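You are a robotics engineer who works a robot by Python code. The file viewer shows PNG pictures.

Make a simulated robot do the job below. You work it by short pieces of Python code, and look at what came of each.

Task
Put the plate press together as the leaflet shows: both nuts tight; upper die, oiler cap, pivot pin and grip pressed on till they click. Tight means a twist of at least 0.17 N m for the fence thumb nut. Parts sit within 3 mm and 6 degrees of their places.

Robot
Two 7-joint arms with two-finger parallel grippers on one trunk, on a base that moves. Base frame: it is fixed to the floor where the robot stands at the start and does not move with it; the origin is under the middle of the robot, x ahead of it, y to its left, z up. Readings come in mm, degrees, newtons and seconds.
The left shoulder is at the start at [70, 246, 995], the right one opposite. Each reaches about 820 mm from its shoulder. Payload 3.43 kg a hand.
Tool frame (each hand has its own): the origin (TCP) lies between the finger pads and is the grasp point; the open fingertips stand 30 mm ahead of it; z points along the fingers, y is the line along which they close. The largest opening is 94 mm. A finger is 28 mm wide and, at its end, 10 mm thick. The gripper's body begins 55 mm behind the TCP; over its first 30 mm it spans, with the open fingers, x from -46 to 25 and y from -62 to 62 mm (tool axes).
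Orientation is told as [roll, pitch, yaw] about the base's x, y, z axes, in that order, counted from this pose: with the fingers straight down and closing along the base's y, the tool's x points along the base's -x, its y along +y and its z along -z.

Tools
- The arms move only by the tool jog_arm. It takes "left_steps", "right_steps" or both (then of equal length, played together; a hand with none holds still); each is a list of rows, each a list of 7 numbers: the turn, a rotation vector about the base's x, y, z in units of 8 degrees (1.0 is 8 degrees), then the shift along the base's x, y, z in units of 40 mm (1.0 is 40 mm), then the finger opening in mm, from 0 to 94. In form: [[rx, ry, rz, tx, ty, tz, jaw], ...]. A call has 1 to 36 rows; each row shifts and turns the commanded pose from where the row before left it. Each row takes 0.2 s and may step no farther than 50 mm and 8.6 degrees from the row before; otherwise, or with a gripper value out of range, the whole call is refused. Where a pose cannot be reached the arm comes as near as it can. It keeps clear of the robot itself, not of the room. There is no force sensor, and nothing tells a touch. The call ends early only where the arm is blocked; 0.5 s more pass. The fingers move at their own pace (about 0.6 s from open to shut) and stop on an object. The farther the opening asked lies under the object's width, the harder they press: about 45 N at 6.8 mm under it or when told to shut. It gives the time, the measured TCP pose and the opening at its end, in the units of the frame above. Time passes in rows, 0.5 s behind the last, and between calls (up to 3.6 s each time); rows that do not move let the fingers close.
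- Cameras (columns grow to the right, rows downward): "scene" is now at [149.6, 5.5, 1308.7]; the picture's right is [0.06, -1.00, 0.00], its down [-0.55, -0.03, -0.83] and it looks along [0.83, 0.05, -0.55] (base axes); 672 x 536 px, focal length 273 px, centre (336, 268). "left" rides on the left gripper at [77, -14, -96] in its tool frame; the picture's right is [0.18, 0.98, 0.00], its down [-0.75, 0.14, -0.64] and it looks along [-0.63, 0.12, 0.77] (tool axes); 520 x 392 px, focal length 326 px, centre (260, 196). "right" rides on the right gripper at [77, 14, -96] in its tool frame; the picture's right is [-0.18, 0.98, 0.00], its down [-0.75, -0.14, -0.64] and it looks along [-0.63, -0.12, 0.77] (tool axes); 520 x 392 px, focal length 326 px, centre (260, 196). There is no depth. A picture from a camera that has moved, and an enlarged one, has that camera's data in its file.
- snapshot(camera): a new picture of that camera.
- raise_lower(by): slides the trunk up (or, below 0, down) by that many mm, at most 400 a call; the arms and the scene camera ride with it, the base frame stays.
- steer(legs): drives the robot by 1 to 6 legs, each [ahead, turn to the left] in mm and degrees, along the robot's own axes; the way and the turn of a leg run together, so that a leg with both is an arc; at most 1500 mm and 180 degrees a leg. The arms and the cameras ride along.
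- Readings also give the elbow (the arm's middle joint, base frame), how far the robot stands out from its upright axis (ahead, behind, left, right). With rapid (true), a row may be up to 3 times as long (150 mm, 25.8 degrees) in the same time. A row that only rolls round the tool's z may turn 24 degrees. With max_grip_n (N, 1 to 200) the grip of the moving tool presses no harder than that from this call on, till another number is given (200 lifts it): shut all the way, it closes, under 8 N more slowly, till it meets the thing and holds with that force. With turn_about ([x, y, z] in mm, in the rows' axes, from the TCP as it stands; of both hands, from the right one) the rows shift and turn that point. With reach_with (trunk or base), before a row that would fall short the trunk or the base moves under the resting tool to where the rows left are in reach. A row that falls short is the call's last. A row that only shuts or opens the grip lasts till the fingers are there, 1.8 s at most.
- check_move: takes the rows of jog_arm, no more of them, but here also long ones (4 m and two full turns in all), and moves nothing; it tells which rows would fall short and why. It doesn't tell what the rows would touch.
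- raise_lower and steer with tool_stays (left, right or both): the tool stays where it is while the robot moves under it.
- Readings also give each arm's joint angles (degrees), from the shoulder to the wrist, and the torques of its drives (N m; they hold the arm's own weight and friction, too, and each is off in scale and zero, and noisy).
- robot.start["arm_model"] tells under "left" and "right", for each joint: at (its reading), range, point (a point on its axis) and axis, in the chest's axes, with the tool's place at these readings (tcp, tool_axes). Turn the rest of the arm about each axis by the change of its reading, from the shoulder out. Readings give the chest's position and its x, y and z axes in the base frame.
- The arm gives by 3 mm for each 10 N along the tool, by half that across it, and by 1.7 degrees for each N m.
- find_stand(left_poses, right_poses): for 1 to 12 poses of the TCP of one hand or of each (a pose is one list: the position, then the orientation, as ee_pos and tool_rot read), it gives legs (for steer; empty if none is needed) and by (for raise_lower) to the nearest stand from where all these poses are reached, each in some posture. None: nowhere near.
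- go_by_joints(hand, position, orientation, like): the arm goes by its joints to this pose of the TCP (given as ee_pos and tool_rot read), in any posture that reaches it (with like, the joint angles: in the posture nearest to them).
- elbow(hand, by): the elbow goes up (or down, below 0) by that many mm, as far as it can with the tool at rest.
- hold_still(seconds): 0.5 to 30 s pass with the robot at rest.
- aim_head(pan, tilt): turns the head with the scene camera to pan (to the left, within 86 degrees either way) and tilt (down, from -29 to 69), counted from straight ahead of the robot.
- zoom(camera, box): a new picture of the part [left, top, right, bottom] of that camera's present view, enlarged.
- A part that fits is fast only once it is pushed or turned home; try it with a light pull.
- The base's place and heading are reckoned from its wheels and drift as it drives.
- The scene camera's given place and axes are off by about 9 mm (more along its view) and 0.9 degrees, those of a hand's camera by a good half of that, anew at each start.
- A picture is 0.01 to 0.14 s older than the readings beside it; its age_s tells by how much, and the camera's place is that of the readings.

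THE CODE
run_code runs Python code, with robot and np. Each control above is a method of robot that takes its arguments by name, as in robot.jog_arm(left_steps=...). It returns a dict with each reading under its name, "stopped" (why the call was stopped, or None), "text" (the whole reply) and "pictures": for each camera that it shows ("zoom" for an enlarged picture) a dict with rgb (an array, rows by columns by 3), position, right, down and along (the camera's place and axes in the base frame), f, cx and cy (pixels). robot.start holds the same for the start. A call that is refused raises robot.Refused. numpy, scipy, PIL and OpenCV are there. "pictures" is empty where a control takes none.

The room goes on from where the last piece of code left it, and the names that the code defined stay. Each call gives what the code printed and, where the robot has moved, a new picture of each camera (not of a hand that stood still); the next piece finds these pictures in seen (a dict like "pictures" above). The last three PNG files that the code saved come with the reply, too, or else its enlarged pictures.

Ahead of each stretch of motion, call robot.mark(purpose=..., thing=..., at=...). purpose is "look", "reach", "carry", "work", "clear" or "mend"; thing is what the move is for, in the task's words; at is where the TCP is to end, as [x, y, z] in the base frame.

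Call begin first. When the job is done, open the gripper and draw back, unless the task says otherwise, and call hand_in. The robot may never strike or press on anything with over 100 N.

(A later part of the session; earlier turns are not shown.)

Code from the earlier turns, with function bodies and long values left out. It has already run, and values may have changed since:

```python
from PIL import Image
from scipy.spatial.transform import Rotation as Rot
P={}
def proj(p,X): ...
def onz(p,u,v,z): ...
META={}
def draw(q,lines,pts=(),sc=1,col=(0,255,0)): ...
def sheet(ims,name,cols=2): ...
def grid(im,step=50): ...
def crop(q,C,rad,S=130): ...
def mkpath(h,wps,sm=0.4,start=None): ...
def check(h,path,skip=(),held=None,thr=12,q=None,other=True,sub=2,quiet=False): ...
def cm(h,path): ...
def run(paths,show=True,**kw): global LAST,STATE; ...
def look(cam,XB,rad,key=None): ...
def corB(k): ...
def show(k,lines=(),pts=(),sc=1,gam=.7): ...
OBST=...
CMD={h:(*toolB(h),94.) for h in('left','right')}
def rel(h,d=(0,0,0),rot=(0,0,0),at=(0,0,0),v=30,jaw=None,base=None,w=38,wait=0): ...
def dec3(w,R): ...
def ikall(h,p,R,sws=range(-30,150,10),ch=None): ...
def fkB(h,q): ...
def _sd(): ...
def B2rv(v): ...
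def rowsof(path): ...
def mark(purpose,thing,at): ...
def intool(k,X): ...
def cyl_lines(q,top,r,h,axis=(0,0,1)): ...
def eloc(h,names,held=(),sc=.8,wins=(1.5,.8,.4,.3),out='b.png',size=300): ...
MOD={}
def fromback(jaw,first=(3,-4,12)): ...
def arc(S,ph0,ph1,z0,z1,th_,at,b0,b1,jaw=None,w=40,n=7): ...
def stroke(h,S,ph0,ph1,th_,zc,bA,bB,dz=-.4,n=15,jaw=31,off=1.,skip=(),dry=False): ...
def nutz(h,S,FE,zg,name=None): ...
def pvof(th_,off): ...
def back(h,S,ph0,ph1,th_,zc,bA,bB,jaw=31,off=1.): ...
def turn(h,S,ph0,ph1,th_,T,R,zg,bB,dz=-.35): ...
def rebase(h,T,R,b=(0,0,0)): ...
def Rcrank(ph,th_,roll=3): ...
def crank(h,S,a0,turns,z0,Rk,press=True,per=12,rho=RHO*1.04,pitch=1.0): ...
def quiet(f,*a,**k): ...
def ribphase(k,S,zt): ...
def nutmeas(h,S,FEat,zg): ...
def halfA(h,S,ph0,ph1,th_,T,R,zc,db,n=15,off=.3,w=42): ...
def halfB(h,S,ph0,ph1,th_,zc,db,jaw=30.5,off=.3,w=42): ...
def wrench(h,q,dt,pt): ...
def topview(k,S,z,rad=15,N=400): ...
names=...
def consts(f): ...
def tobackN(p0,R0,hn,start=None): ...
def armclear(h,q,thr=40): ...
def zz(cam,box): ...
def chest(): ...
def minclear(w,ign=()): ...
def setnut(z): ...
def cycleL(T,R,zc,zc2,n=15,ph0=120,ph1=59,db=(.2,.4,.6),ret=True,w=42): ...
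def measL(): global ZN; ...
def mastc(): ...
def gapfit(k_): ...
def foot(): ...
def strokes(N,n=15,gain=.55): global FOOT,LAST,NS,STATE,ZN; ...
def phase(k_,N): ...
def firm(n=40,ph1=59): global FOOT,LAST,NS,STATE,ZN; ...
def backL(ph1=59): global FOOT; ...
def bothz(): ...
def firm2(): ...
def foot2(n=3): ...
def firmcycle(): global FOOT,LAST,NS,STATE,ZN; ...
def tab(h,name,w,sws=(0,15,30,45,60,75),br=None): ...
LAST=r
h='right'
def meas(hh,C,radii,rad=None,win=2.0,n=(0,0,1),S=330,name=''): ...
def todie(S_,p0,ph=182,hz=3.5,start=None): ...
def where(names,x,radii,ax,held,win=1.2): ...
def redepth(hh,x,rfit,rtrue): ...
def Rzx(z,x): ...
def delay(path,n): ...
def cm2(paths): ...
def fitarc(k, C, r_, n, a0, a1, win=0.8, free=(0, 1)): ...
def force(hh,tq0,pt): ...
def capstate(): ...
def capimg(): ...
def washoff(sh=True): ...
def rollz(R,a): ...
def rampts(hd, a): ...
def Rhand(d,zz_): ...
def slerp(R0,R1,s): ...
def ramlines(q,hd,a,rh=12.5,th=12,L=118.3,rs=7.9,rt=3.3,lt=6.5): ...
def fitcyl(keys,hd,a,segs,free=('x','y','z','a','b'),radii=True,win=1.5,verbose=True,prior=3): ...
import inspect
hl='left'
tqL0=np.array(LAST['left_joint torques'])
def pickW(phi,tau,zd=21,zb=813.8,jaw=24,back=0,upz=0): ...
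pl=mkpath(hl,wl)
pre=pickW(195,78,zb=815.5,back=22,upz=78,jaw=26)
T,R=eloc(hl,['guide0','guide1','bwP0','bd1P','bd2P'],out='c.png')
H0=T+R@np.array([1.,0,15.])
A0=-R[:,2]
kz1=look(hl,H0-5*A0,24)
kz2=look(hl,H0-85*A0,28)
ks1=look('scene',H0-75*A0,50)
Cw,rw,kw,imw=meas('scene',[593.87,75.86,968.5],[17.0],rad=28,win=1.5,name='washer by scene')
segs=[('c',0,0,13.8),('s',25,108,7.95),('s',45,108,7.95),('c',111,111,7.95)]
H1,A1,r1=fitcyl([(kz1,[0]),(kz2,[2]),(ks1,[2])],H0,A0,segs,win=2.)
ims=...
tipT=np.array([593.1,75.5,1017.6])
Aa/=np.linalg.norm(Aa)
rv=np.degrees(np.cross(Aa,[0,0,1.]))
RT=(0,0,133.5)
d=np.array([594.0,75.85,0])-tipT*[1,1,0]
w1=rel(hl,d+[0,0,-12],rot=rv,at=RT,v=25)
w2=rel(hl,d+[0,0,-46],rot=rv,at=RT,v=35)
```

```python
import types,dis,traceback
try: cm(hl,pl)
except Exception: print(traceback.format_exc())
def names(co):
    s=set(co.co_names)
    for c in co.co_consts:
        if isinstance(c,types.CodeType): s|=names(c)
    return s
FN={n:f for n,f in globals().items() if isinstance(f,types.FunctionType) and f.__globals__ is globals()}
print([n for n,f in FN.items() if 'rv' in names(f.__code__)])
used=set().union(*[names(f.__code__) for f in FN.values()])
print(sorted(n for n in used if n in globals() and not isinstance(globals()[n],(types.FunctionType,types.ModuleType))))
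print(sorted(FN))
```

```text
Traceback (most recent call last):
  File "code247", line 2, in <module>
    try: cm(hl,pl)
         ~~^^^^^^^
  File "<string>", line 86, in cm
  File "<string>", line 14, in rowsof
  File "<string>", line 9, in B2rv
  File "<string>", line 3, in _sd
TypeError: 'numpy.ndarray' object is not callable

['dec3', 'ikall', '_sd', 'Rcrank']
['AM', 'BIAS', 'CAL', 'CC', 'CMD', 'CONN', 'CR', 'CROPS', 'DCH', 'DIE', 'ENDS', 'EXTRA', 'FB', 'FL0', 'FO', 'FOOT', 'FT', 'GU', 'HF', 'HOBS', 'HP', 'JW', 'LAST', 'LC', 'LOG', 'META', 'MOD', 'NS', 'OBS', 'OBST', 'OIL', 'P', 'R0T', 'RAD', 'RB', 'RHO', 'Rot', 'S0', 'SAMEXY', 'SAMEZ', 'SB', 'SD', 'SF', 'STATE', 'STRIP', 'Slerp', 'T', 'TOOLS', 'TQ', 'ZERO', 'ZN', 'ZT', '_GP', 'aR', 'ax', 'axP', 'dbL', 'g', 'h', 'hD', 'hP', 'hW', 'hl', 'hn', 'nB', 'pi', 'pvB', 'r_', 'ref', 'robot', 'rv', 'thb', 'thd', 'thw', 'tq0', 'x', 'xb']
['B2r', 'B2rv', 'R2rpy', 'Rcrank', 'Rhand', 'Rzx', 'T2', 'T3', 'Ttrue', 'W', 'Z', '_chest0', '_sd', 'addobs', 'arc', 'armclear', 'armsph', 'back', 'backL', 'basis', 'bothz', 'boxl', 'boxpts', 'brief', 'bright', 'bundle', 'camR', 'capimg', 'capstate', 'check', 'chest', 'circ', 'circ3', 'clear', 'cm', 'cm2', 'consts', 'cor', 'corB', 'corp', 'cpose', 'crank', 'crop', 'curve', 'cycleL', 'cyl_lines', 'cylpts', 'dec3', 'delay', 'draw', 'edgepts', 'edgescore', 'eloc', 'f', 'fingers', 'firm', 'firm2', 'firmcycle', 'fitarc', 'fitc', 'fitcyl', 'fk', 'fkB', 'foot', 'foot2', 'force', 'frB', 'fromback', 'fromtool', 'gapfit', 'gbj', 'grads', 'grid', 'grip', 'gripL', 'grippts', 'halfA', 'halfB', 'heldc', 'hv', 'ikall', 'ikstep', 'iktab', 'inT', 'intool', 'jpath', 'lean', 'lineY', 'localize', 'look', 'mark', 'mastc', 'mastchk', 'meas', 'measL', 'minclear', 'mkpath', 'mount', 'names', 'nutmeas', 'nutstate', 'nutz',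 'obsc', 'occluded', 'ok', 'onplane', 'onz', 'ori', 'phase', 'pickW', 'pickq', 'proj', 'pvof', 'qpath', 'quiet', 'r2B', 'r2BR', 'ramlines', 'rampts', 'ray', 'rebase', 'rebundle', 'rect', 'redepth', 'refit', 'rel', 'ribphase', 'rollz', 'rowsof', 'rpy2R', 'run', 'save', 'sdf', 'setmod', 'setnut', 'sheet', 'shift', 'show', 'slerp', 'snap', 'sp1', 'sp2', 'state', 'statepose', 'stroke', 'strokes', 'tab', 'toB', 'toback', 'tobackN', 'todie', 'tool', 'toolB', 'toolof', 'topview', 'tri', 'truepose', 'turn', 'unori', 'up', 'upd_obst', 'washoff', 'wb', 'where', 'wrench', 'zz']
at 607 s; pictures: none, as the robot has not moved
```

```python
dis.dis(_sd); dis.dis(B2rv)
def ctx(f,name,b=3,a=14):
    def go(co):
        ins=list(dis.get_instructions(co))
        for i,x_ in enumerate(ins):
            if x_.argval==name: print(co.co_name,[(y.opname[:9],y.argrepr) for y in ins[max(0,i-b):i+a]])
        for c in co.co_consts:
            if isinstance(c,types.CodeType): go(c)
    go(f.__code__)
for f_ in (ikall,dec3,Rcrank): ctx(f_,'rv')
print([n for n,f in FN.items() if 'DIE' in names(f.__code__)], [n for n,f in FN.items() if 'names' in names(f.__code__)],[n for n,f in FN.items() if 'ctx' in names(f.__code__)])
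```

```text
2           RESUME                   0

  3           LOAD_GLOBAL              0 (CAL)
              LOAD_CONST               1 ('stand')
              BINARY_SUBSCR
              LOAD_ATTR                3 (get + NULL|self)
              LOAD_GLOBAL              4 (SD)
              LOAD_GLOBAL              6 (np)
              LOAD_ATTR                9 (zeros + NULL|self)
              LOAD_CONST               2 (3)
              CALL                     1
              CALL                     2
              STORE_FAST               0 (s)
              LOAD_GLOBAL             11 (rv + NULL)
              LOAD_GLOBAL              6 (np)
              LOAD_ATTR               13 (array + NULL|self)
              BUILD_LIST               0
              LOAD_CONST               3 ((0, 0, 1.0))
              LIST_EXTEND              1
              CALL                     1
              LOAD_GLOBAL              6 (np)
              LOAD_ATTR               15 (radians + NULL|self)
              LOAD_FAST                0 (s)
              LOAD_CONST               4 (2)
              BINARY_SUBSCR
              CALL                     1
              CALL                     2
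              LOAD_GLOBAL              6 (np)
              LOAD_ATTR               13 (array + NULL|self)
              LOAD_FAST                0 (s)
              LOAD_CONST               5 (0)
              BINARY_SUBSCR
              LOAD_FAST                0 (s)
              LOAD_CONST               6 (1)
              BINARY_SUBSCR
              LOAD_CONST               5 (0)
              BUILD_LIST               3
              CALL                     1
              LOAD_GLOBAL              6 (np)
              LOAD_ATTR               13 (array + NULL|self)
              BUILD_LIST               0
              LOAD_CONST               7 ((500, 300, 0.0))
              LIST_EXTEND              1
              CALL                     1
              BUILD_TUPLE              3
              RETURN_VALUE
  9           RESUME                   0
              LOAD_GLOBAL              1 (_sd + NULL)
              CALL                     0
              LOAD_CONST               1 (0)
              BINARY_SUBSCR
              LOAD_ATTR                2 (T)
              LOAD_GLOBAL              5 (frB + NULL)
              LOAD_FAST                0 (v)
              CALL                     1
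              BINARY_OP                4 (@)
              RETURN_VALUE
ikall [('LOAD_CONS', 'None'), ('BINARY_SL', ''), ('LOAD_FAST', 'R3'), ('LOAD_GLOB', 'rv + NULL'), ('LOAD_DERE', 'ax'), ('LOAD_CONS', '3'), ('BINARY_SU', ''), ('LOAD_GLOB', 'np'), ('LOAD_ATTR', 'radians + NULL|self'), ('LOAD_FAST', 'q4'), ('CALL', ''), ('CALL', ''), ('BINARY_OP', '@'), ('LOAD_ATTR', 'T'), ('LOAD_FAST', 'R'), ('BINARY_OP', '@'), ('LOAD_FAST', 'RT0')]
<lambda> [('LOAD_DERE', 'pts'), ('LOAD_CONS', '3'), ('BINARY_SU', ''), ('LOAD_GLOB', 'rv + NULL'), ('LOAD_DERE', 'ax'), ('LOAD_CONS', '3'), ('BINARY_SU', ''), ('LOAD_GLOB', 'np'), ('LOAD_ATTR', 'radians + NULL|self'), ('LOAD_FAST', 't'), ('CALL', ''), ('CALL', ''), ('LOAD_DERE', 'pts'), ('LOAD_CONS', '5'), ('BINARY_SU', ''), ('LOAD_DERE', 'pts'), ('LOAD_CONS', '3')]
dec3 [('FOR_ITER', 'to L2'), ('UNPACK_SE', ''), ('STORE_FAS', 't1, t2'), ('LOAD_GLOB', 'rv + NULL'), ('LOAD_FAST', 'w'), ('LOAD_CONS', '0'), ('BINARY_SU', ''), ('LOAD_FAST', 't1'), ('CALL', ''), ('LOAD_GLOB', 'rv + NULL'), ('LOAD_FAST', 'w'), ('LOAD_CONS', '1'), ('BINARY_SU', ''), ('LOAD_FAST', 't2'), ('CALL', ''), ('BINARY_OP', '@'), ('LOAD_ATTR', 'T')]
dec3 [('BINARY_SU', ''), ('LOAD_FAST', 't1'), ('CALL', ''), ('LOAD_GLOB', 'rv + NULL'), ('LOAD_FAST', 'w'), ('LOAD_CONS', '1'), ('BINARY_SU', ''), ('LOAD_FAST', 't2'), ('CALL', ''), ('BINARY_OP', '@'), ('LOAD_ATTR', 'T'), ('LOAD_FAST', 'R'), ('BINARY_OP', '@'), ('STORE_FAS', 'M'), ('LOAD_GLOB', 'np'), ('LOAD_ATTR', 'cross + NULL|self'), ('LOAD_FAST', 'w')]
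Rcrank [('LOAD_FAST', 'ph, th_'), ('CALL', ''), ('STORE_FAS', 'R0_'), ('LOAD_GLOB', 'rv + NULL'), ('LOAD_GLOB', 'hv + NULL'), ('LOAD_FAST', 'ph'), ('CALL', ''), ('UNARY_NEG', ''), ('LOAD_GLOB', 'np'), ('LOAD_ATTR', 'radians + NULL|self'), ('LOAD_FAST', 'roll'), ('CALL', ''), ('CALL', ''), ('LOAD_FAST', 'R0_'), ('BINARY_OP', '@'), ('STORE_FAS', 'Rr'), ('LOAD_FAST', 'Rr')]
Rcrank [('POP_JUMP_', 'to L1'), ('LOAD_FAST', 'Rr'), ('RETURN_VA', ''), ('LOAD_GLOB', 'rv + NULL'), ('LOAD_GLOB', 'hv + NULL'), ('LOAD_FAST', 'ph'), ('CALL', ''), ('UNARY_NEG', ''), ('LOAD_GLOB', 'np'), ('LOAD_ATTR', 'radians + NULL|self'), ('LOAD_FAST', 'roll'), ('CALL', ''), ('UNARY_NEG', ''), ('CALL', ''), ('LOAD_FAST', 'R0_'), ('BINARY_OP', '@'), ('RETURN_VA', '')]
['pickW'] ['names'] []
at 607 s; pictures: none, as the robot has not moved
```

```python
def rv(a,t):
    a=np.array(a,float);return Rot.from_rotvec(a/np.linalg.norm(a)*t).as_matrix()
FN['rv']=rv
def guard():
    for n,f_ in FN.items():
        if not callable(globals()[n]): print('restored',n);globals()[n]=f_
print(fkB(hl,np.array(LAST['left_joint angles']))[0],CMD[hl][0]); tab(h,'pre',pre,(-12,),br=1)
rot_=np.degrees(np.cross(Aa,[0,0,1.]))
w1=rel(hl,d+[0,0,-12],rot=rot_,at=RT,v=25); w2=rel(hl,d+[0,0,-46],rot=rot_,at=RT,v=35)
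pl=mkpath(hl,[w1,w2]); t=cm(hl,pl); print([p_[0].round(1).tolist() for p_ in pl]); print(np.array(rowsof(pl)).round(3))
```

```text
[ 593.076   76.786 1150.625] [ 593.2   77.  1152. ]
pre -12:114 53 -28 109 -105 106 -36
every row is in reach
[[593.2, 77.0, 1152.0], [593.4, 76.9, 1150.9], [593.8, 76.7, 1147.4], [594.4, 76.5, 1143.1], [594.8, 76.3, 1138.0], [594.9, 76.3, 1132.0], [594.9, 76.3, 1125.1], [594.9, 76.3, 1118.8], [594.9, 76.3, 1112.6], [594.9, 76.3, 1107.6], [594.9, 76.3, 1106.0]]
[[ 0.003  0.006 -0.     0.004  0.    -0.027  0.   ]
 [ 0.01   0.018  0.     0.013  0.    -0.087  0.   ]
 [ 0.012  0.022 -0.     0.016  0.001 -0.11   0.   ]
 [ 0.007  0.014 -0.     0.01   0.    -0.127  0.   ]
 [ 0.002  0.004  0.     0.003  0.    -0.149  0.   ]
 [ 0.     0.     0.     0.     0.    -0.173  0.   ]
 [ 0.     0.     0.     0.     0.    -0.156  0.   ]
 [ 0.     0.     0.     0.     0.    -0.156  0.   ]
 [ 0.     0.     0.     0.     0.    -0.126  0.   ]
 [ 0.     0.     0.     0.     0.    -0.039  0.   ]]
at 607 s; pictures: scene
```

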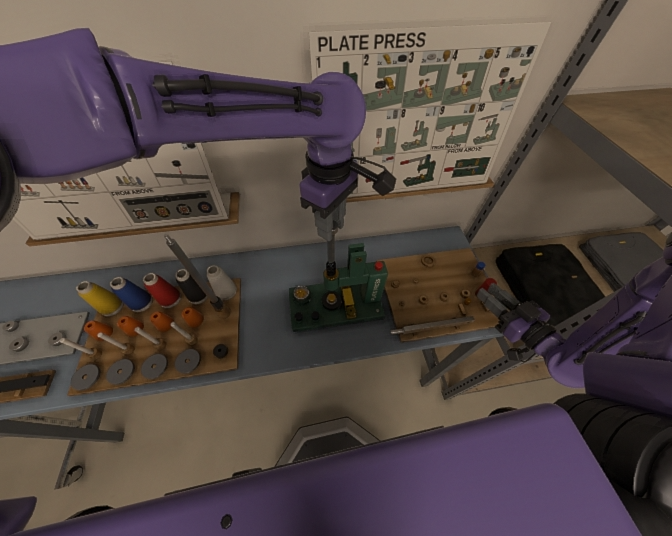

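```python
w1=rel(hl,d+[0,0,-14],rot=rot_,at=RT,v=25)
pl=mkpath(hl,[w1])
mark('carry','ram',[594,75.6,1031])
tqL0=np.array(LAST['left_joint torques'])
run({hl:pl},show=False)
def rammeas(s1=108,out='a.png'):
    T,R=eloc(hl,['guide1','bwP0','bd1P','bd2P'],out=None)
    H0=T+R@np.array([-.2,0.1,15.2]);A0=-R[:,2]
    kz1=look(hl,H0-5*A0,24); kz2=look(hl,H0-(s1-20)*A0,34); ks1=look('scene',H0-(s1-25)*A0,50)
    Cw,rw,kw,imw=meas('scene',[593.87,75.86,968.5],[17.0],rad=28,win=1.5,name='washer by scene')
    segs=[('c',0,0,13.8),('s',25,s1,7.92),('s',45,s1,7.92)]
    H1,A1,r1=fitcyl([(kz1,[0]),(kz2,[2]),(ks1,[2])],H0,A0,segs,win=1.5)
    e=-(Cw-[593.87,75.86,968.5])@[.2,.98,0]; dl=np.array([1,1,0])*e/1.18
    tip=H1-118.3*A1+dl*118.3/ (.5*(45+s1)+25); print('tip',tip,'head',H1,'in tool',intool(kz1,H1),'kin tip',T+R@np.array([-.8,0.1,133.5]))
    ims=[draw(crop(corB(k_),c_,r_,400),ramlines(corB(k_),H1,A1,r1[0],12,rs=r1[2])) for k_,c_,r_ in[(kz2,H1-s1*A1,28),(ks1,H1-(s1+5)*A1,36)]]
    sheet(ims,out); return T,R,H1,tip
T,R,H1,tip=rammeas()
```

```text
left eloc true-cmd [-0.15 -1.05 -1.39] [-0.27 -0.29  0.35] prior chi2 27.4 {'guide1': (42, 0.07), 'bwP0': (40, 0.08), 'bd1P': (56, 0.16), 'bd2P': (59, 0.1)}
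washer by scene [594.68  75.35 968.5 ] [17.] sc 5.7
fit [ 594.57   75.06 1121.77] [ 0.    -0.006  1.   ] [13.83  7.92  7.89] med 0.85
tip [ 594.861   76.064 1003.47 ] head [ 594.569   75.057 1121.768] in tool [ 0.276 -0.044 14.836] kin tip [ 595.104   76.315 1003.106]
at 608 s; pictures: scene, left, a.png
```

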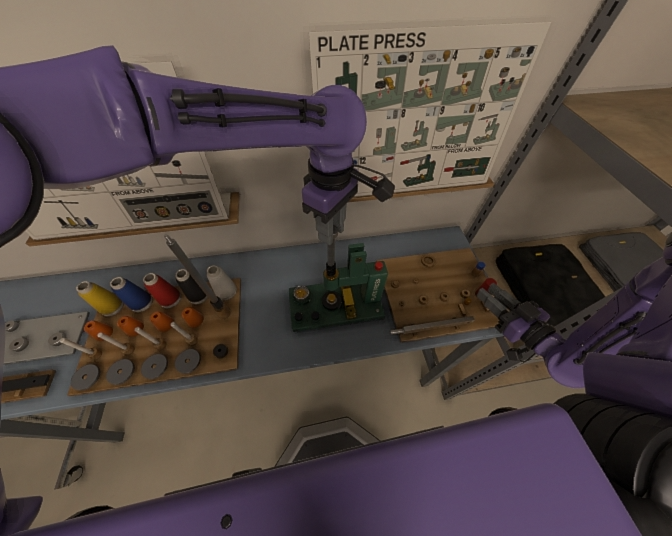

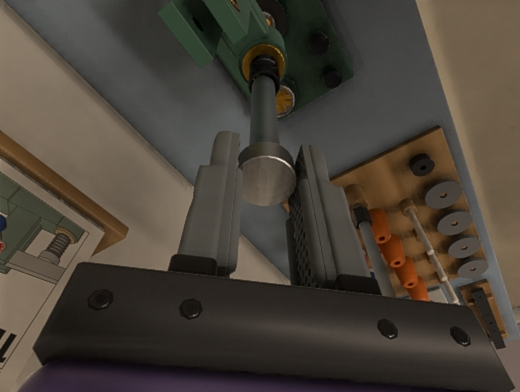

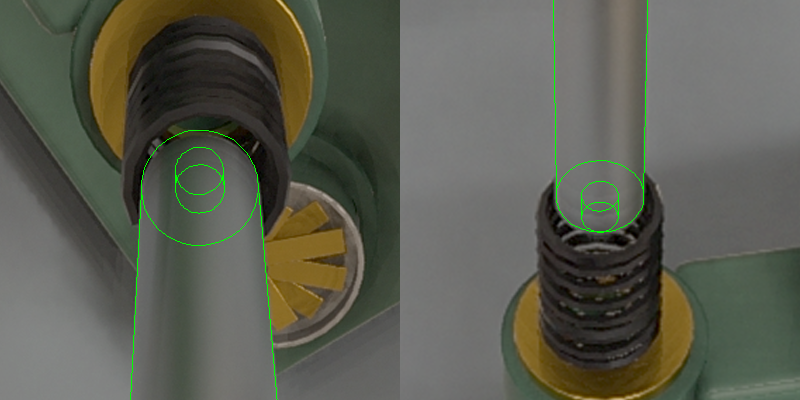

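```python
w1=rel(hl,[-.6,-.1,-6],v=25); w2=rel(hl,[-.7,-.3,-38],rot=(-.15,0,0),at=RT,v=35)
pl=mkpath(hl,[w1,w2])
tqL0=np.array(LAST['left_joint torques'])
run({hl:pl},show=False); print(force(hl,tqL0,CMD[hl][0]))
T,R,H1,tip=rammeas(72)
```

```text
[-1.2  0.   1.1]
left eloc true-cmd [-0.02 -1.49 -0.36] [-0.09 -0.32  0.31] prior chi2 18.6 {'guide1': (42, 0.06), 'bwP0': (40, 0.08), 'bd1P': (54, 0.15), 'bd2P': (59, 0.11)}
washer by scene [593.78  75.39 968.5 ] [17.1] sc 6.2
fit [ 594.09   74.83 1084.63] [-0.001 -0.007  1.   ] [13.82  7.92  7.94] med 0.86
tip [594.82   76.212 966.337] head [ 594.089   74.83  1084.634] in tool [ 0.111  0.01  15.006] kin tip [594.614  75.987 966.144]
at 610 s; pictures: scene, left, a.png
```

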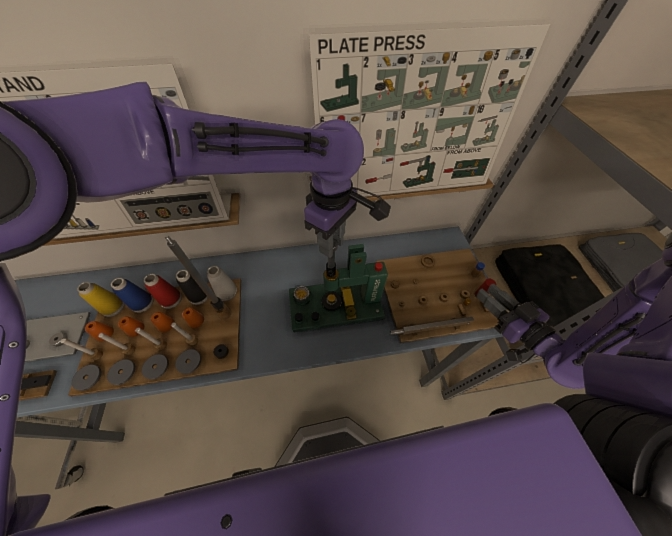

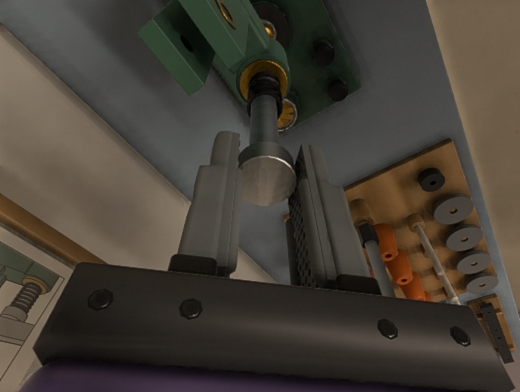

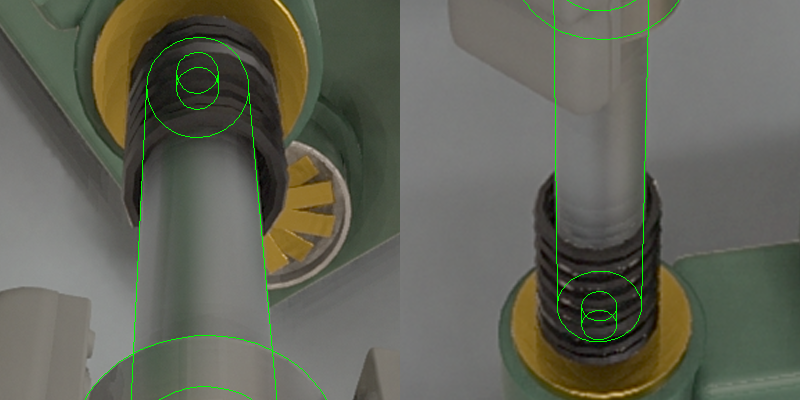

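```python
w1=rel(hl,[-.45,-.3,-3],rot=(-.35,.16,0),at=RT,v=10); w2=rel(hl,[-.45,-.3,-13],rot=(-.35,.16,0),at=RT,v=14)
pl=mkpath(hl,[w1,w2])
tqL0=np.array(LAST['left_joint torques'])
run({hl:pl},show=False); print(force(hl,tqL0,CMD[hl][0]))
T,R,H1,tip=rammeas(60)
```

```text
[ 1.  -1.2 -1.5]
left eloc true-cmd [ 0.18 -1.6  -0.54] [-0.22 -0.31  0.33] prior chi2 24.8 {'guide1': (40, 0.06), 'bwP0': (24, 0.19), 'bd1P': (58, 0.17), 'bd2P': (59, 0.14)}
washer by scene [594.07  75.35 968.5 ] [17.1] sc 6.1
fit [ 594.33   75.43 1070.99] [0.006 0.01  1.   ] [13.91  7.92  7.96] med 0.92
tip [594.253  74.833 952.702] head [ 594.328   75.43  1070.994] in tool [-0.23   0.123 15.46 ] kin tip [594.346  75.272 952.952]
at 612 s; pictures: scene, left, a.png
```

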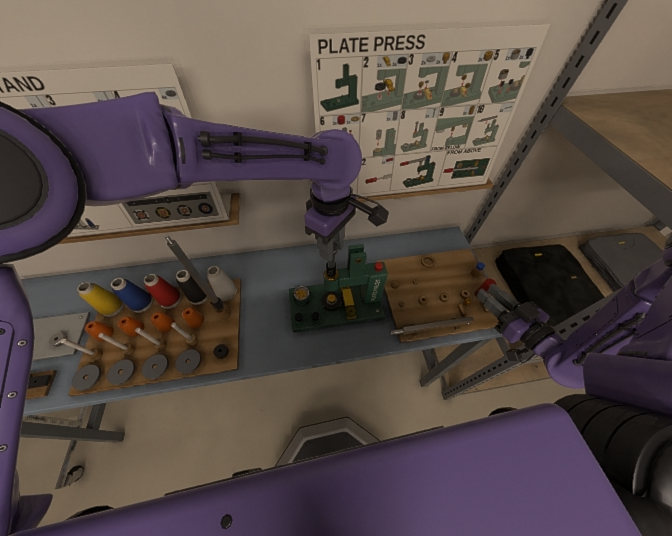

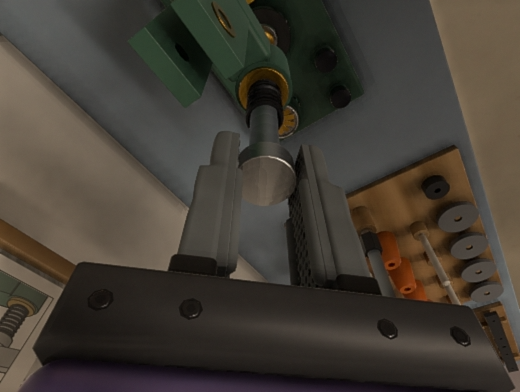

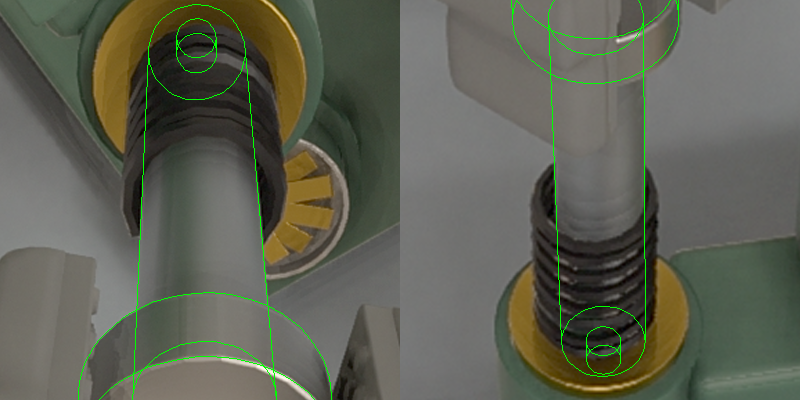

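```python
w2=rel(hl,[-.2,.2,-50],v=40)
pl=mkpath(hl,[w2]); q,w=check(hl,pl,thr=15); t=cm(hl,pl)
tqL0=np.array(LAST['left_joint torques'])
run({hl:pl}); print(force(hl,tqL0,CMD[hl][0]))
ks1=look('scene',np.array([594,75.5,1005.]),45); ks2=look('scene',np.array([594,75.5,900.]),45); kz1=look(hl,np.array([594,75.5,1005.]),34)
H0=CMD[hl][0]+[0,-1.5,-15.7]
sheet([show(k_,ramlines(corB(k_),H0,np.array([0,0,1.]),13.8,12)) for k_ in (ks1,ks2,kz1)],'a.png')
```

```text
left 9 rows; ik err 0.1 q [123. -12.  46.  77. -19. -68. 120.] elbow [ 419.  315. 1384.] | close: [((1.9, 9), ('tip', 'springP')), ((11.8, 5), ('fing', 'cheeks'))]
every row is in reach
t 614.0 chest z 1248.9
left cmd [ 593.9   77.  1037. ] [225.   -0.4   0.3] err cam [ 2.4 -1.7 -0.5] ee [ 1.1 -3.  -1.1] [-0.3 -0.2  0.5] grip 27.2 q [123, -13, 45, 76, -18, -68, 120] elbow [ 417.  313. 1383.]
[ 2.2 -0.5 -2.3]
at 614 s; pictures: scene, left, a.png
```

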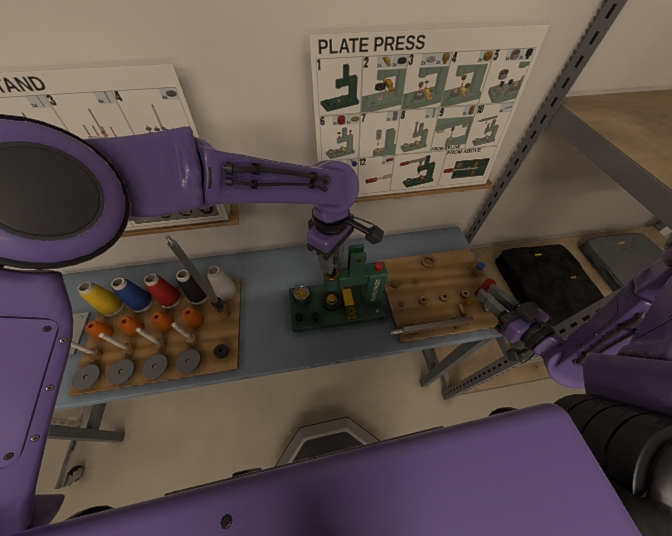

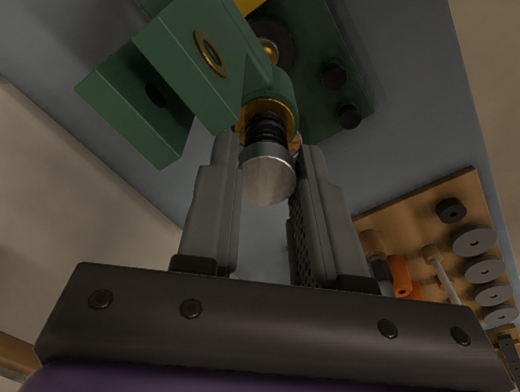

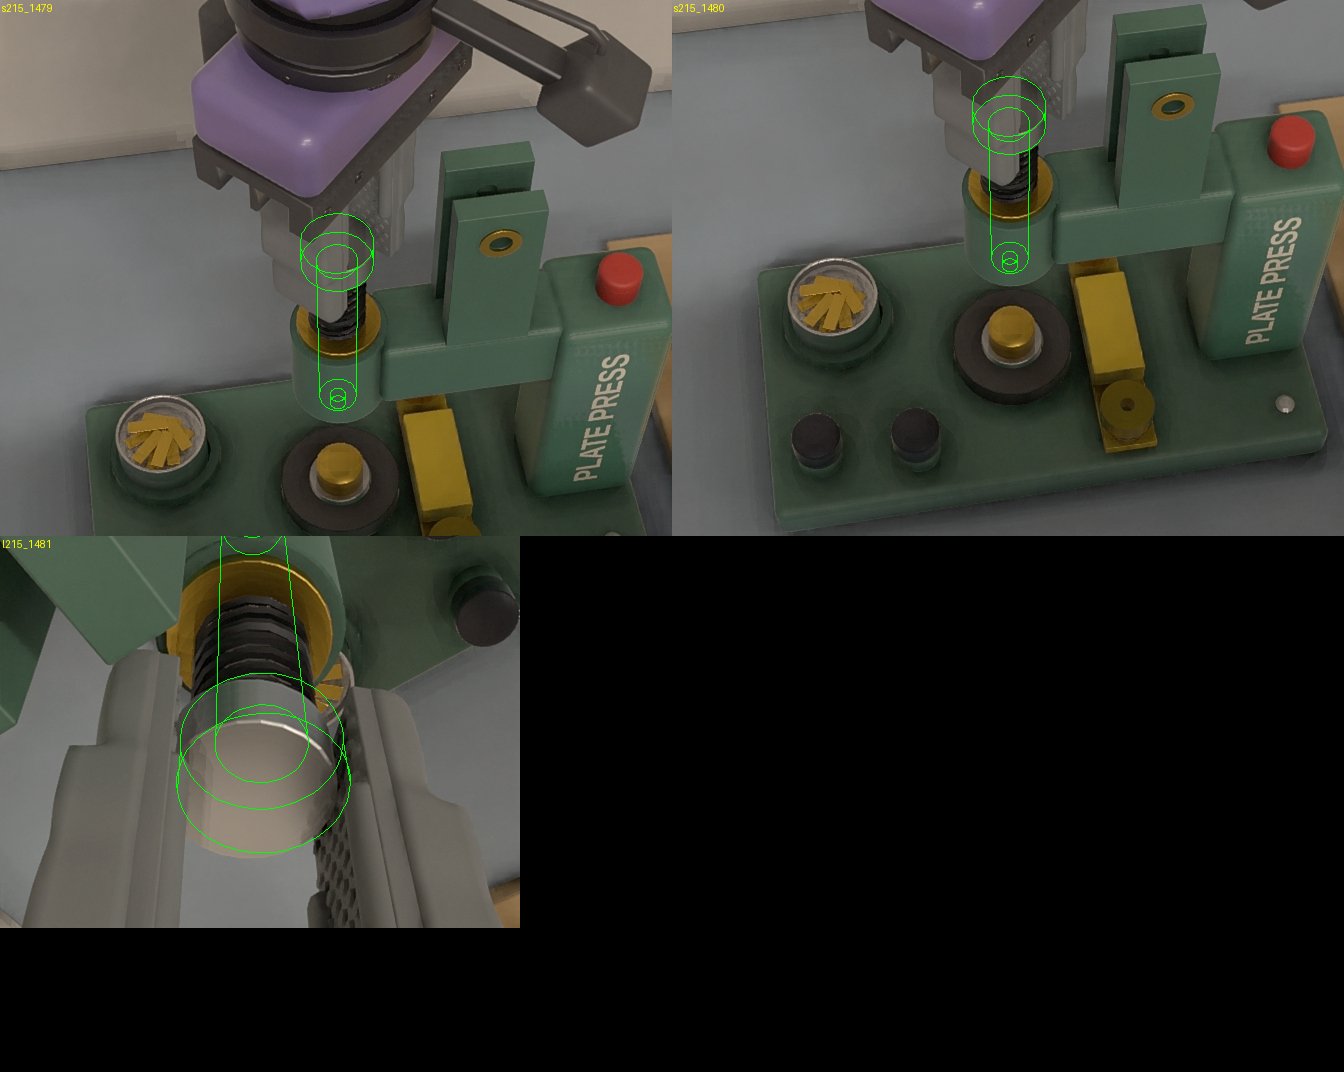

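```python
T0,R0=eloc(hl,['bwP0','bd1P','bd2P','bush0'],out='c.png')
tqL0=np.array(LAST['left_joint torques'])
pl=mkpath(hl,[rel(hl,[0,0,-5.5],v=10)])
run({hl:pl},show=False); print(force(hl,tqL0,CMD[hl][0]))
T,R=eloc(hl,['bwP0','bd1P','bd2P','bush0'],out='c.png'); print(T0,T,T-T0)
kz1=look(hl,T+[0,0,-15],24)
H1,A1,r1=fitcyl([(kz1,[0])],T+R@np.array([0,0,15.2]),-R[:,2],[('c',0,0,13.83)],win=1.2,radii=False); print(intool(kz1,H1))
```

```text
left eloc true-cmd [ 0.65 -1.74 -0.23] [-0.15 -0.13  0.38] prior chi2 21.6 {'bwP0': (17, 0.21), 'bd1P': (59, 0.2), 'bd2P': (56, 0.12), 'bush0': (59, 0.05)}
[ -2.1   2.5 -10.8]
left eloc true-cmd [ 0.9  -1.11  3.02] [-0.11 -0.25  0.39] prior chi2 42.5 {'bwP0': (21, 0.25), 'bd1P': (37, 0.2), 'bd2P': (59, 0.07), 'bush0': (52, 0.09)}
[ 594.577   75.31  1036.768] [ 594.82    75.941 1034.52 ] [ 0.243  0.631 -2.248]
fit [ 594.57   75.58 1019.84] [0.004 0.008 1.   ] [13.83] med 0.55
[ 0.362 -0.09  14.679]
at 615 s; pictures: scene, c.png
```

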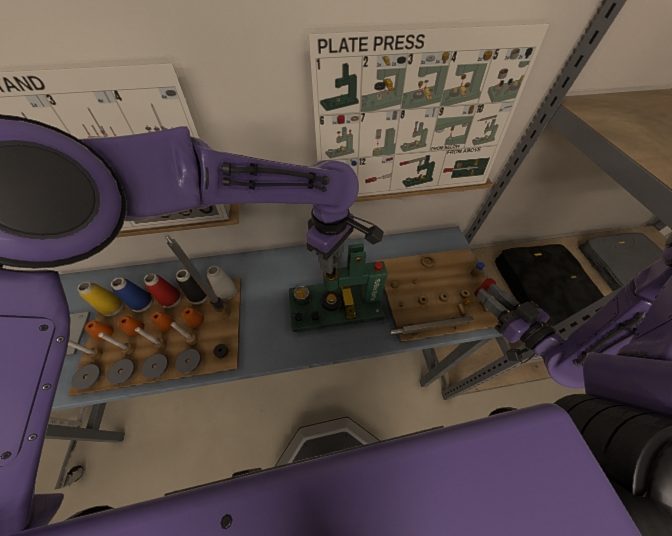

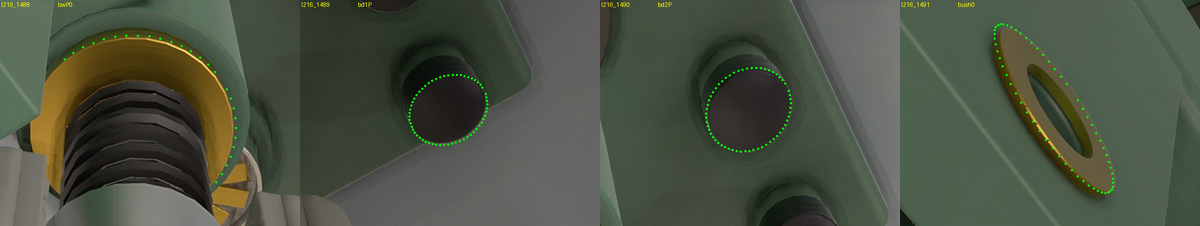

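```python
WW=(5,3,1.5,.8,.4,.3)
T,R=eloc(hl,['bwP0','bd1P','bd2P','bush0'],out='c.png',wins=WW); print(T0,T,T-T0)
kz1=look(hl,T+[0,0,-15],24)
H1,A1,r1=fitcyl([(kz1,[0])],T+R@np.array([0,0,15.2]),-R[:,2],[('c',0,0,13.83)],win=1.2,radii=False); print(intool(kz1,H1))
kz2=look(hl,np.array([594,75.5,995.]),32); show(kz2,ramlines(corB(kz2),H1,np.array([0,0,1.]),13.8,12),sc=1.6).save('a.png')
ks1=look('scene',np.array([594,75.5,1000.]),30); show(ks1,gam=.5).save('b.png')
```

```text
left eloc true-cmd [ 0.9  -1.12  3.06] [-0.11 -0.25  0.38] prior chi2 42.7 {'bwP0': (19, 0.25), 'bd1P': (39, 0.19), 'bd2P': (59, 0.07), 'bush0': (51, 0.08)}
[ 594.577   75.31  1036.768] [ 594.827   75.928 1034.553] [ 0.25   0.618 -2.215]
fit [ 594.53   75.6  1019.96] [0.013 0.009 1.   ] [13.83] med 0.82
[ 0.367 -0.041 14.591]
at 615 s; pictures: c.png, a.png, b.png
```

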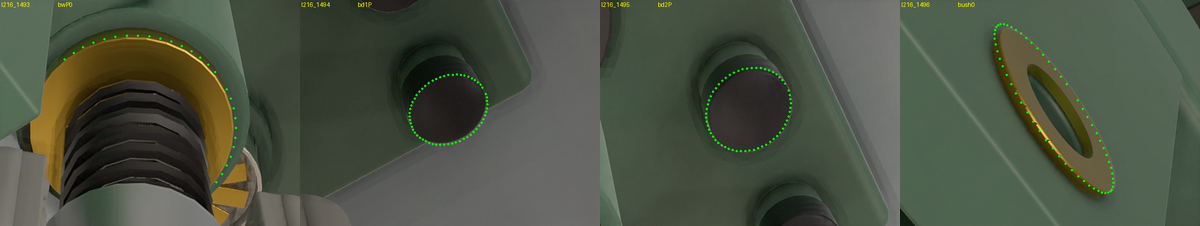

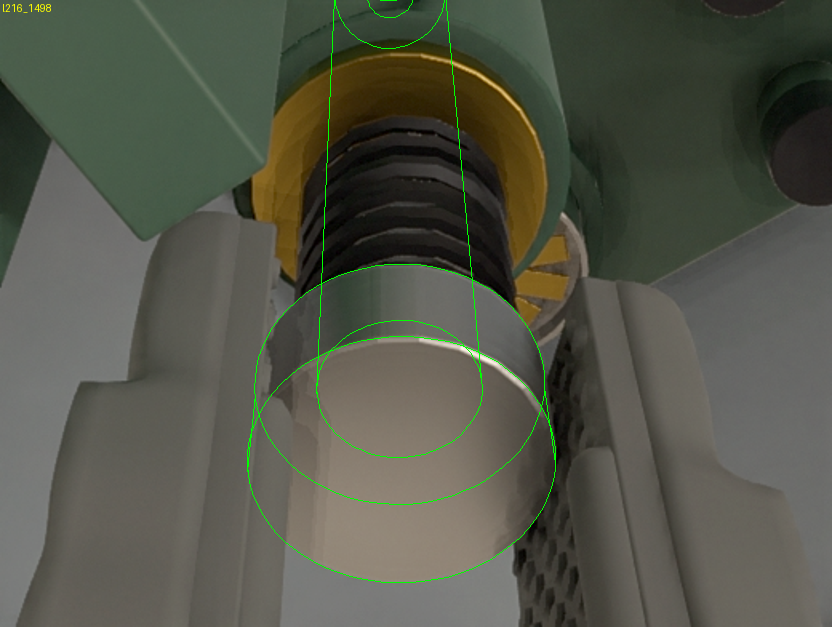

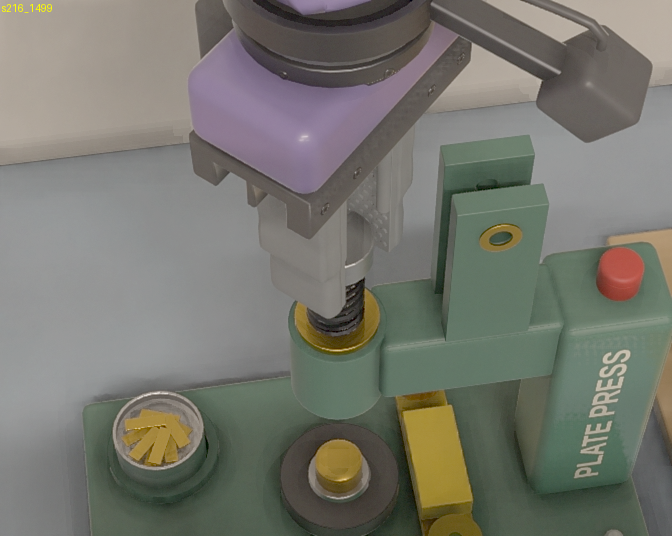

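```python
OBST['ramP']=('c',594,75.55,14,1007.7,1019.8); OBST['ramS']=('c',594,75.55,8,908,921)
kd=look('scene',np.array([520,-310,822.]),55); q_=corB(kd)
Ls=cyl_lines(q_,np.array([533.6,-307.5,830]),7.4,18,np.array([0,0,1.]))
def boxlines(o):
    a,b=np.array(o[1],float),np.array(o[2],float);L=[]
    for z in (a[2],b[2]): L.append(np.array([[a[0],a[1],z],[b[0],a[1],z],[b[0],b[1],z],[a[0],b[1],z],[a[0],a[1],z]]))
    return L
for n_ in ('blk1','blk2','lever'): Ls+=boxlines(OBST[n_])
show(kd,Ls,sc=1.5).save('a.png'); show(kd,sc=1.5).save('b.png')
```

```text
at 615 s; pictures: a.png, b.png
```

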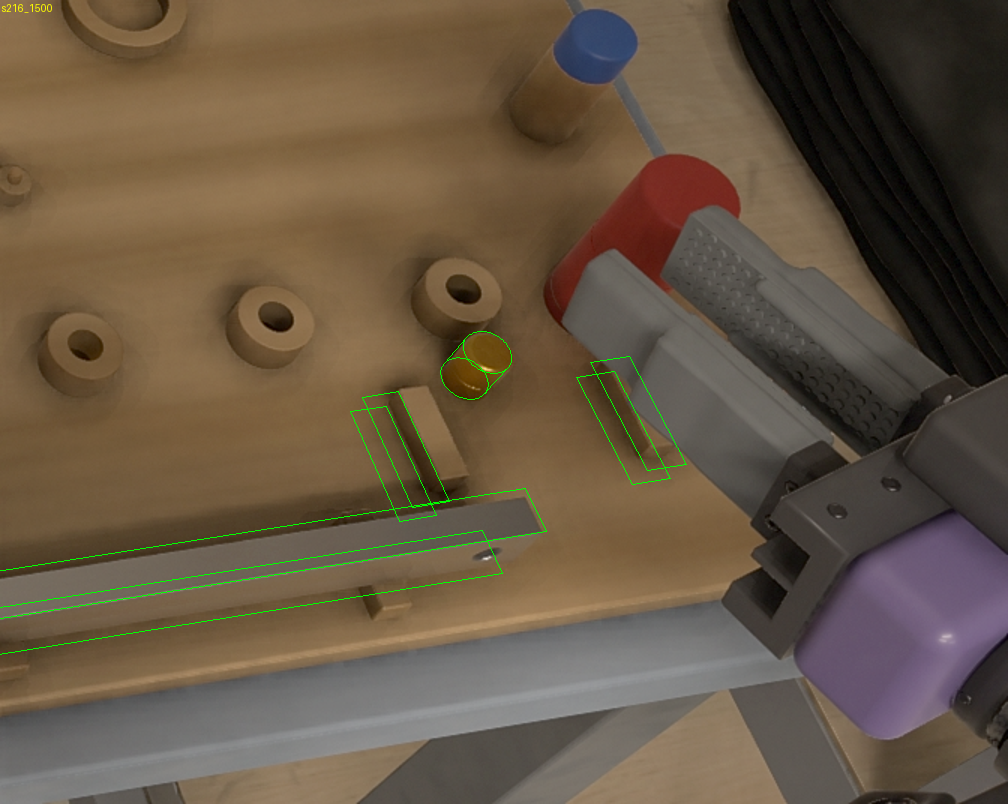

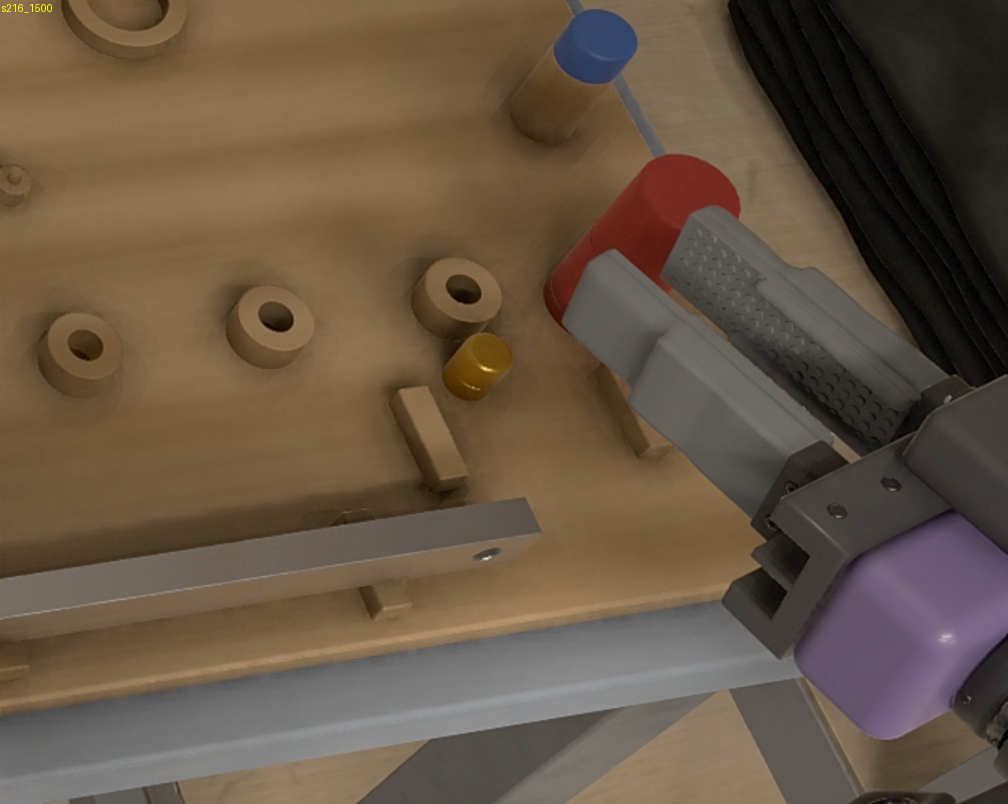

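```python
print(MOD['h20'],MOD['h21'],MOD['h10'],MOD['h11'])
C_,r_2,k_,im_=meas('scene',MOD['h21'][1],[MOD['h20'][2],MOD['h21'][2]],rad=22,win=2,name='holder2')
C_1,r_1,k_1,im_1=meas('scene',MOD['h11'][1],[MOD['h10'][2],MOD['h11'][2]],rad=22,win=2,name='holder1')
kd=look('scene',np.array([515,-312,820.]),30); q_=corB(kd)
im=show(kd,sc=1.6,gam=.6); im.save('a.png'); sheet([im_,im_1],'b.png'); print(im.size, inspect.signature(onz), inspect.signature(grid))
```

```text
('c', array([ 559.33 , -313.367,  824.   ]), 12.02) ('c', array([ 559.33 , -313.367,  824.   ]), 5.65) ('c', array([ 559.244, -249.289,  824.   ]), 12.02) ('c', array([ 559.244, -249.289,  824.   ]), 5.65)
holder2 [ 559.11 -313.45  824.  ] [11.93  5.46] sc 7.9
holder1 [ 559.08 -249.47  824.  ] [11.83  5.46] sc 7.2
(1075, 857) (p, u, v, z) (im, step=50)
at 615 s; pictures: a.png, b.png
```

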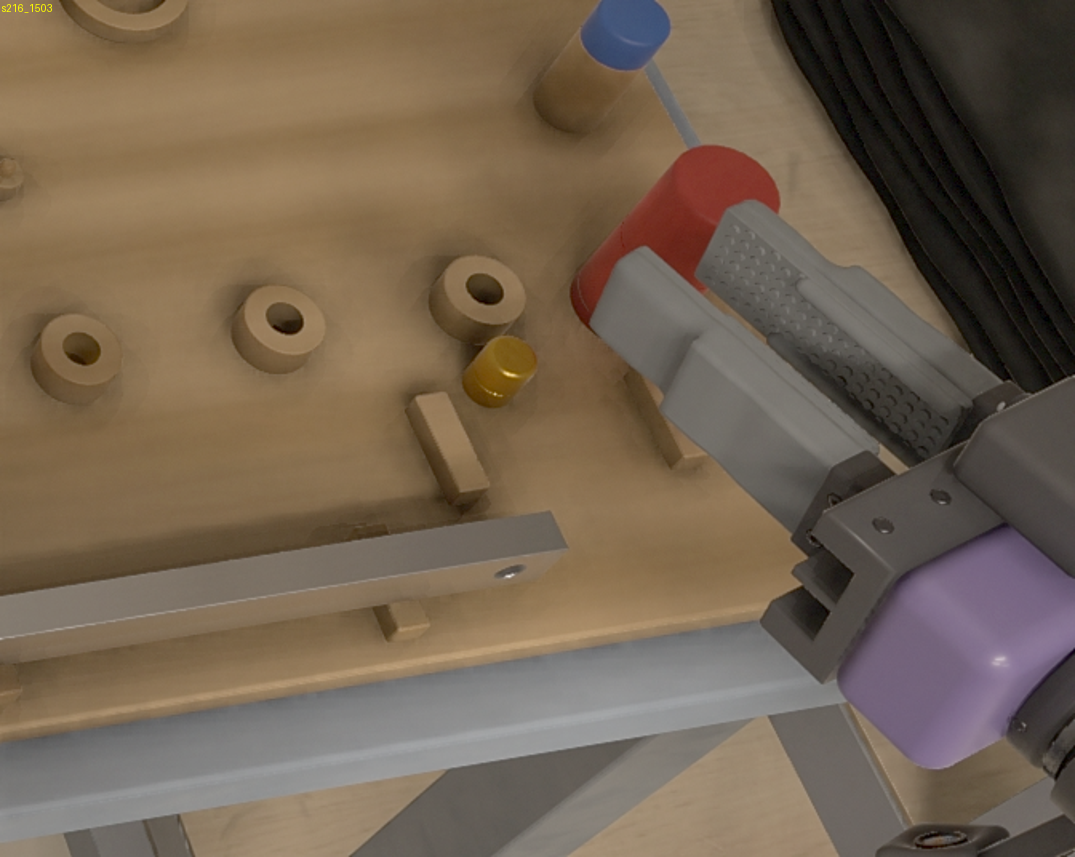

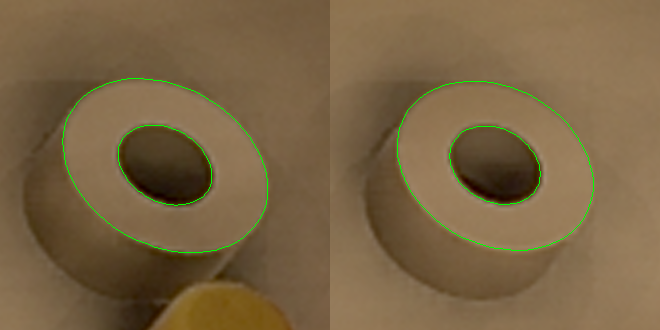

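```python
def bp(u,v,z,q=None,sc=1.6): return onz(q or q_,u/sc,v/sc,z).round(1)
for z in (818,820,822):
    print(z,[bp(*uv,z)[:2].tolist() for uv in [(415,395),(446,391),(490,485),(459,492),(685,456)]])
print('bot',[bp(*uv,812.1)[:2].tolist() for uv in [(405,411),(449,505),(480,500),(623,380),(672,470),(700,465)]])
for z in (838,841,844): print(z,[bp(*uv,z)[:2].tolist() for uv in [(551,511),(569,549),(0,595),(0,637)]])
for z in (815,818,821): print('b',z,[bp(*uv,z)[:2].tolist() for uv in [(531,586),(100,648)]])
Hd,Ad,rd=fitcyl([(kd,[0,1])],[533.6,-307.5,830],[0,0,1.],[('c',0,0,6.6),('s',2,16,7.2)],win=1.2)
draw(crop(q_,np.array([533.6,-307.5,821]),18,500),cyl_lines(q_,Hd,rd[1],18,Ad)).save('a.png')
```

```text
818 [[531.2, -281.4], [531.0, -291.1], [500.1, -290.9], [499.5, -281.0], [499.7, -351.7]]
820 [[530.4, -280.2], [530.1, -289.9], [499.4, -289.7], [498.8, -279.9], [499.0, -350.3]]
822 [[529.5, -279.0], [529.3, -288.7], [498.6, -288.5], [498.0, -278.7], [498.2, -349.0]]
bot [[529.1, -279.7], [498.3, -279.9], [498.3, -289.5], [528.4, -349.1], [498.3, -349.8], [498.5, -358.8]]
838 [[482.4, -292.5], [470.8, -292.4], [483.2, -130.9], [471.6, -127.0]]
841 [[481.3, -290.6], [469.8, -290.5], [482.2, -129.8], [470.5, -125.8]]
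844 [[480.2, -288.8], [468.8, -288.7], [481.1, -128.6], [469.5, -124.7]]
b 815 [[469.8, -290.8], [471.8, -162.4]]
b 818 [[468.8, -289.0], [470.8, -161.2]]
b 821 [[467.8, -287.2], [469.8, -159.9]]
fit [ 533.62 -307.72  830.23] [ 0.029 -0.037  0.999] [7.35 7.36] med 1.42
at 615 s; pictures: a.png
```

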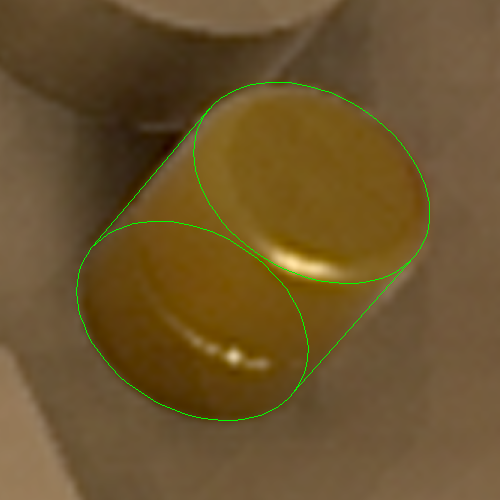

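```python
OBST['blk1']=('b',[498.3,-289.7,812.1],[529.5,-279.6,821.2]); OBST['blk2']=('b',[498.3,-359.2,812.1],[529.3,-349.3,821.2]); OBST['lever']=('b',[468.7,-289.2,818],[481,-62,844])
OBST['lb1']=('b',[459,-256,812.1],[491,-244,826])
a=zz('scene',[425,118,485,166]); Image.fromarray(a).resize((1008,804),Image.BICUBIC).save('a.png')
# earlier close views of the die from hand cameras
c=[]
for k_ in P:
    if k_[0] in 'rl' and k_ in META:
        try:
            qq=corB(k_);X=np.array([533.4,-307.3,821.]);dd=X-qq['position']
            if dd@qq['along']<=0: continue
            u,v=proj(qq,X[None])[0];Hh,Ww=P[k_]['rgb'].shape[:2]
            if 25<u<Ww-25 and 25<v<Hh-25: c.append((qq['f']/np.linalg.norm(dd),k_,np.degrees(np.arcsin(-dd[2]/np.linalg.norm(dd))).round()))
        except Exception as e: pass
c.sort(reverse=True); print(c[:12])
```

```text
[(np.float64(11.364833534321047), 'r197_1381', np.float64(71.0)), (np.float64(10.067070992318822), 'r154_1121', np.float64(69.0)), (np.float64(9.911633507209876), 'r195_1370', np.float64(73.0)), (np.float64(9.250827795783797), 'r173_1209', np.float64(68.0)), (np.float64(8.399508660862406), 'r21_125', np.float64(50.0)), (np.float64(7.391550265409189), 'r21_124', np.float64(50.0)), (np.float64(4.122353935453439), 'l89_472', np.float64(20.0)), (np.float64(4.117253163941906), 'l88_465', np.float64(20.0)), (np.float64(2.39595916206962), 'l88_464', np.float64(20.0)), (np.float64(2.185318467340582), 'l89_471', np.float64(20.0)), (np.float64(2.051339724589879), 'r4t2', np.float64(54.0)), (np.float64(1.5887592447328027), 'r2b', np.float64(52.0))]
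at 615 s; pictures: a.png
```

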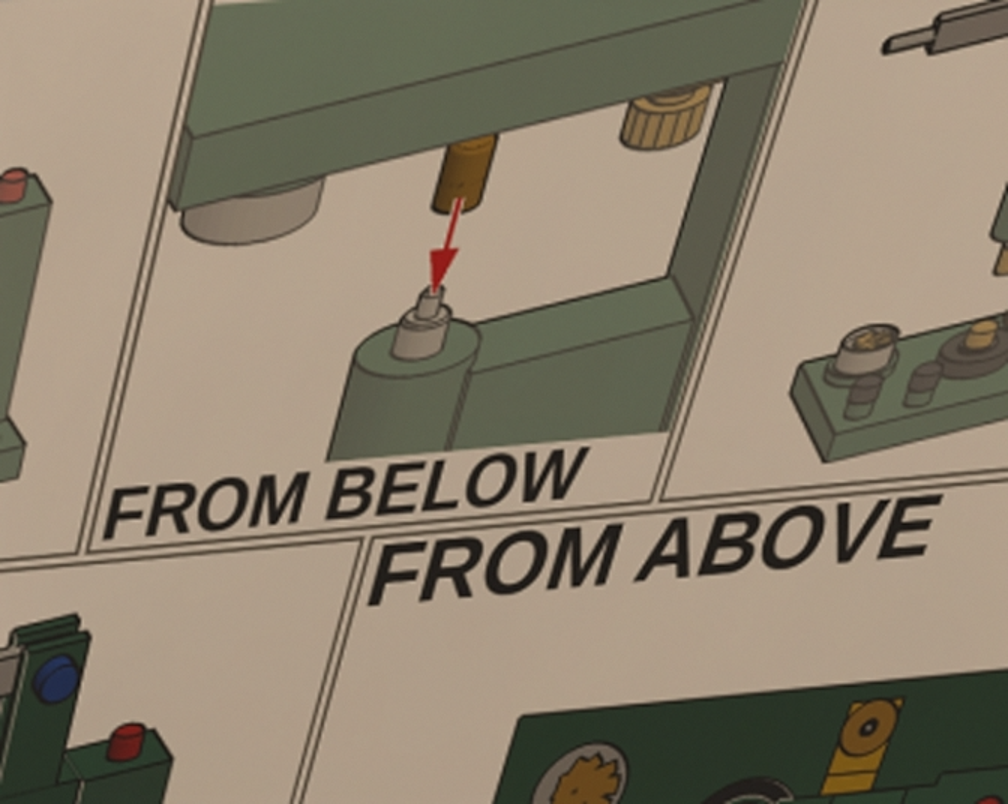

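```python
ims=[]
for k_ in ['l89_472','r21_125','r197_1381','r154_1121']:
    qq=corB(k_); ims.append(draw(crop(qq,np.array([533.4,-307.3,821.]),20,420),cyl_lines(qq,np.array([533.4,-307.3,830.]),7.35,18,np.array([0,0,1.]))[:2]))
sheet(ims,'a.png')
```

```text
at 615 s; pictures: a.png
```

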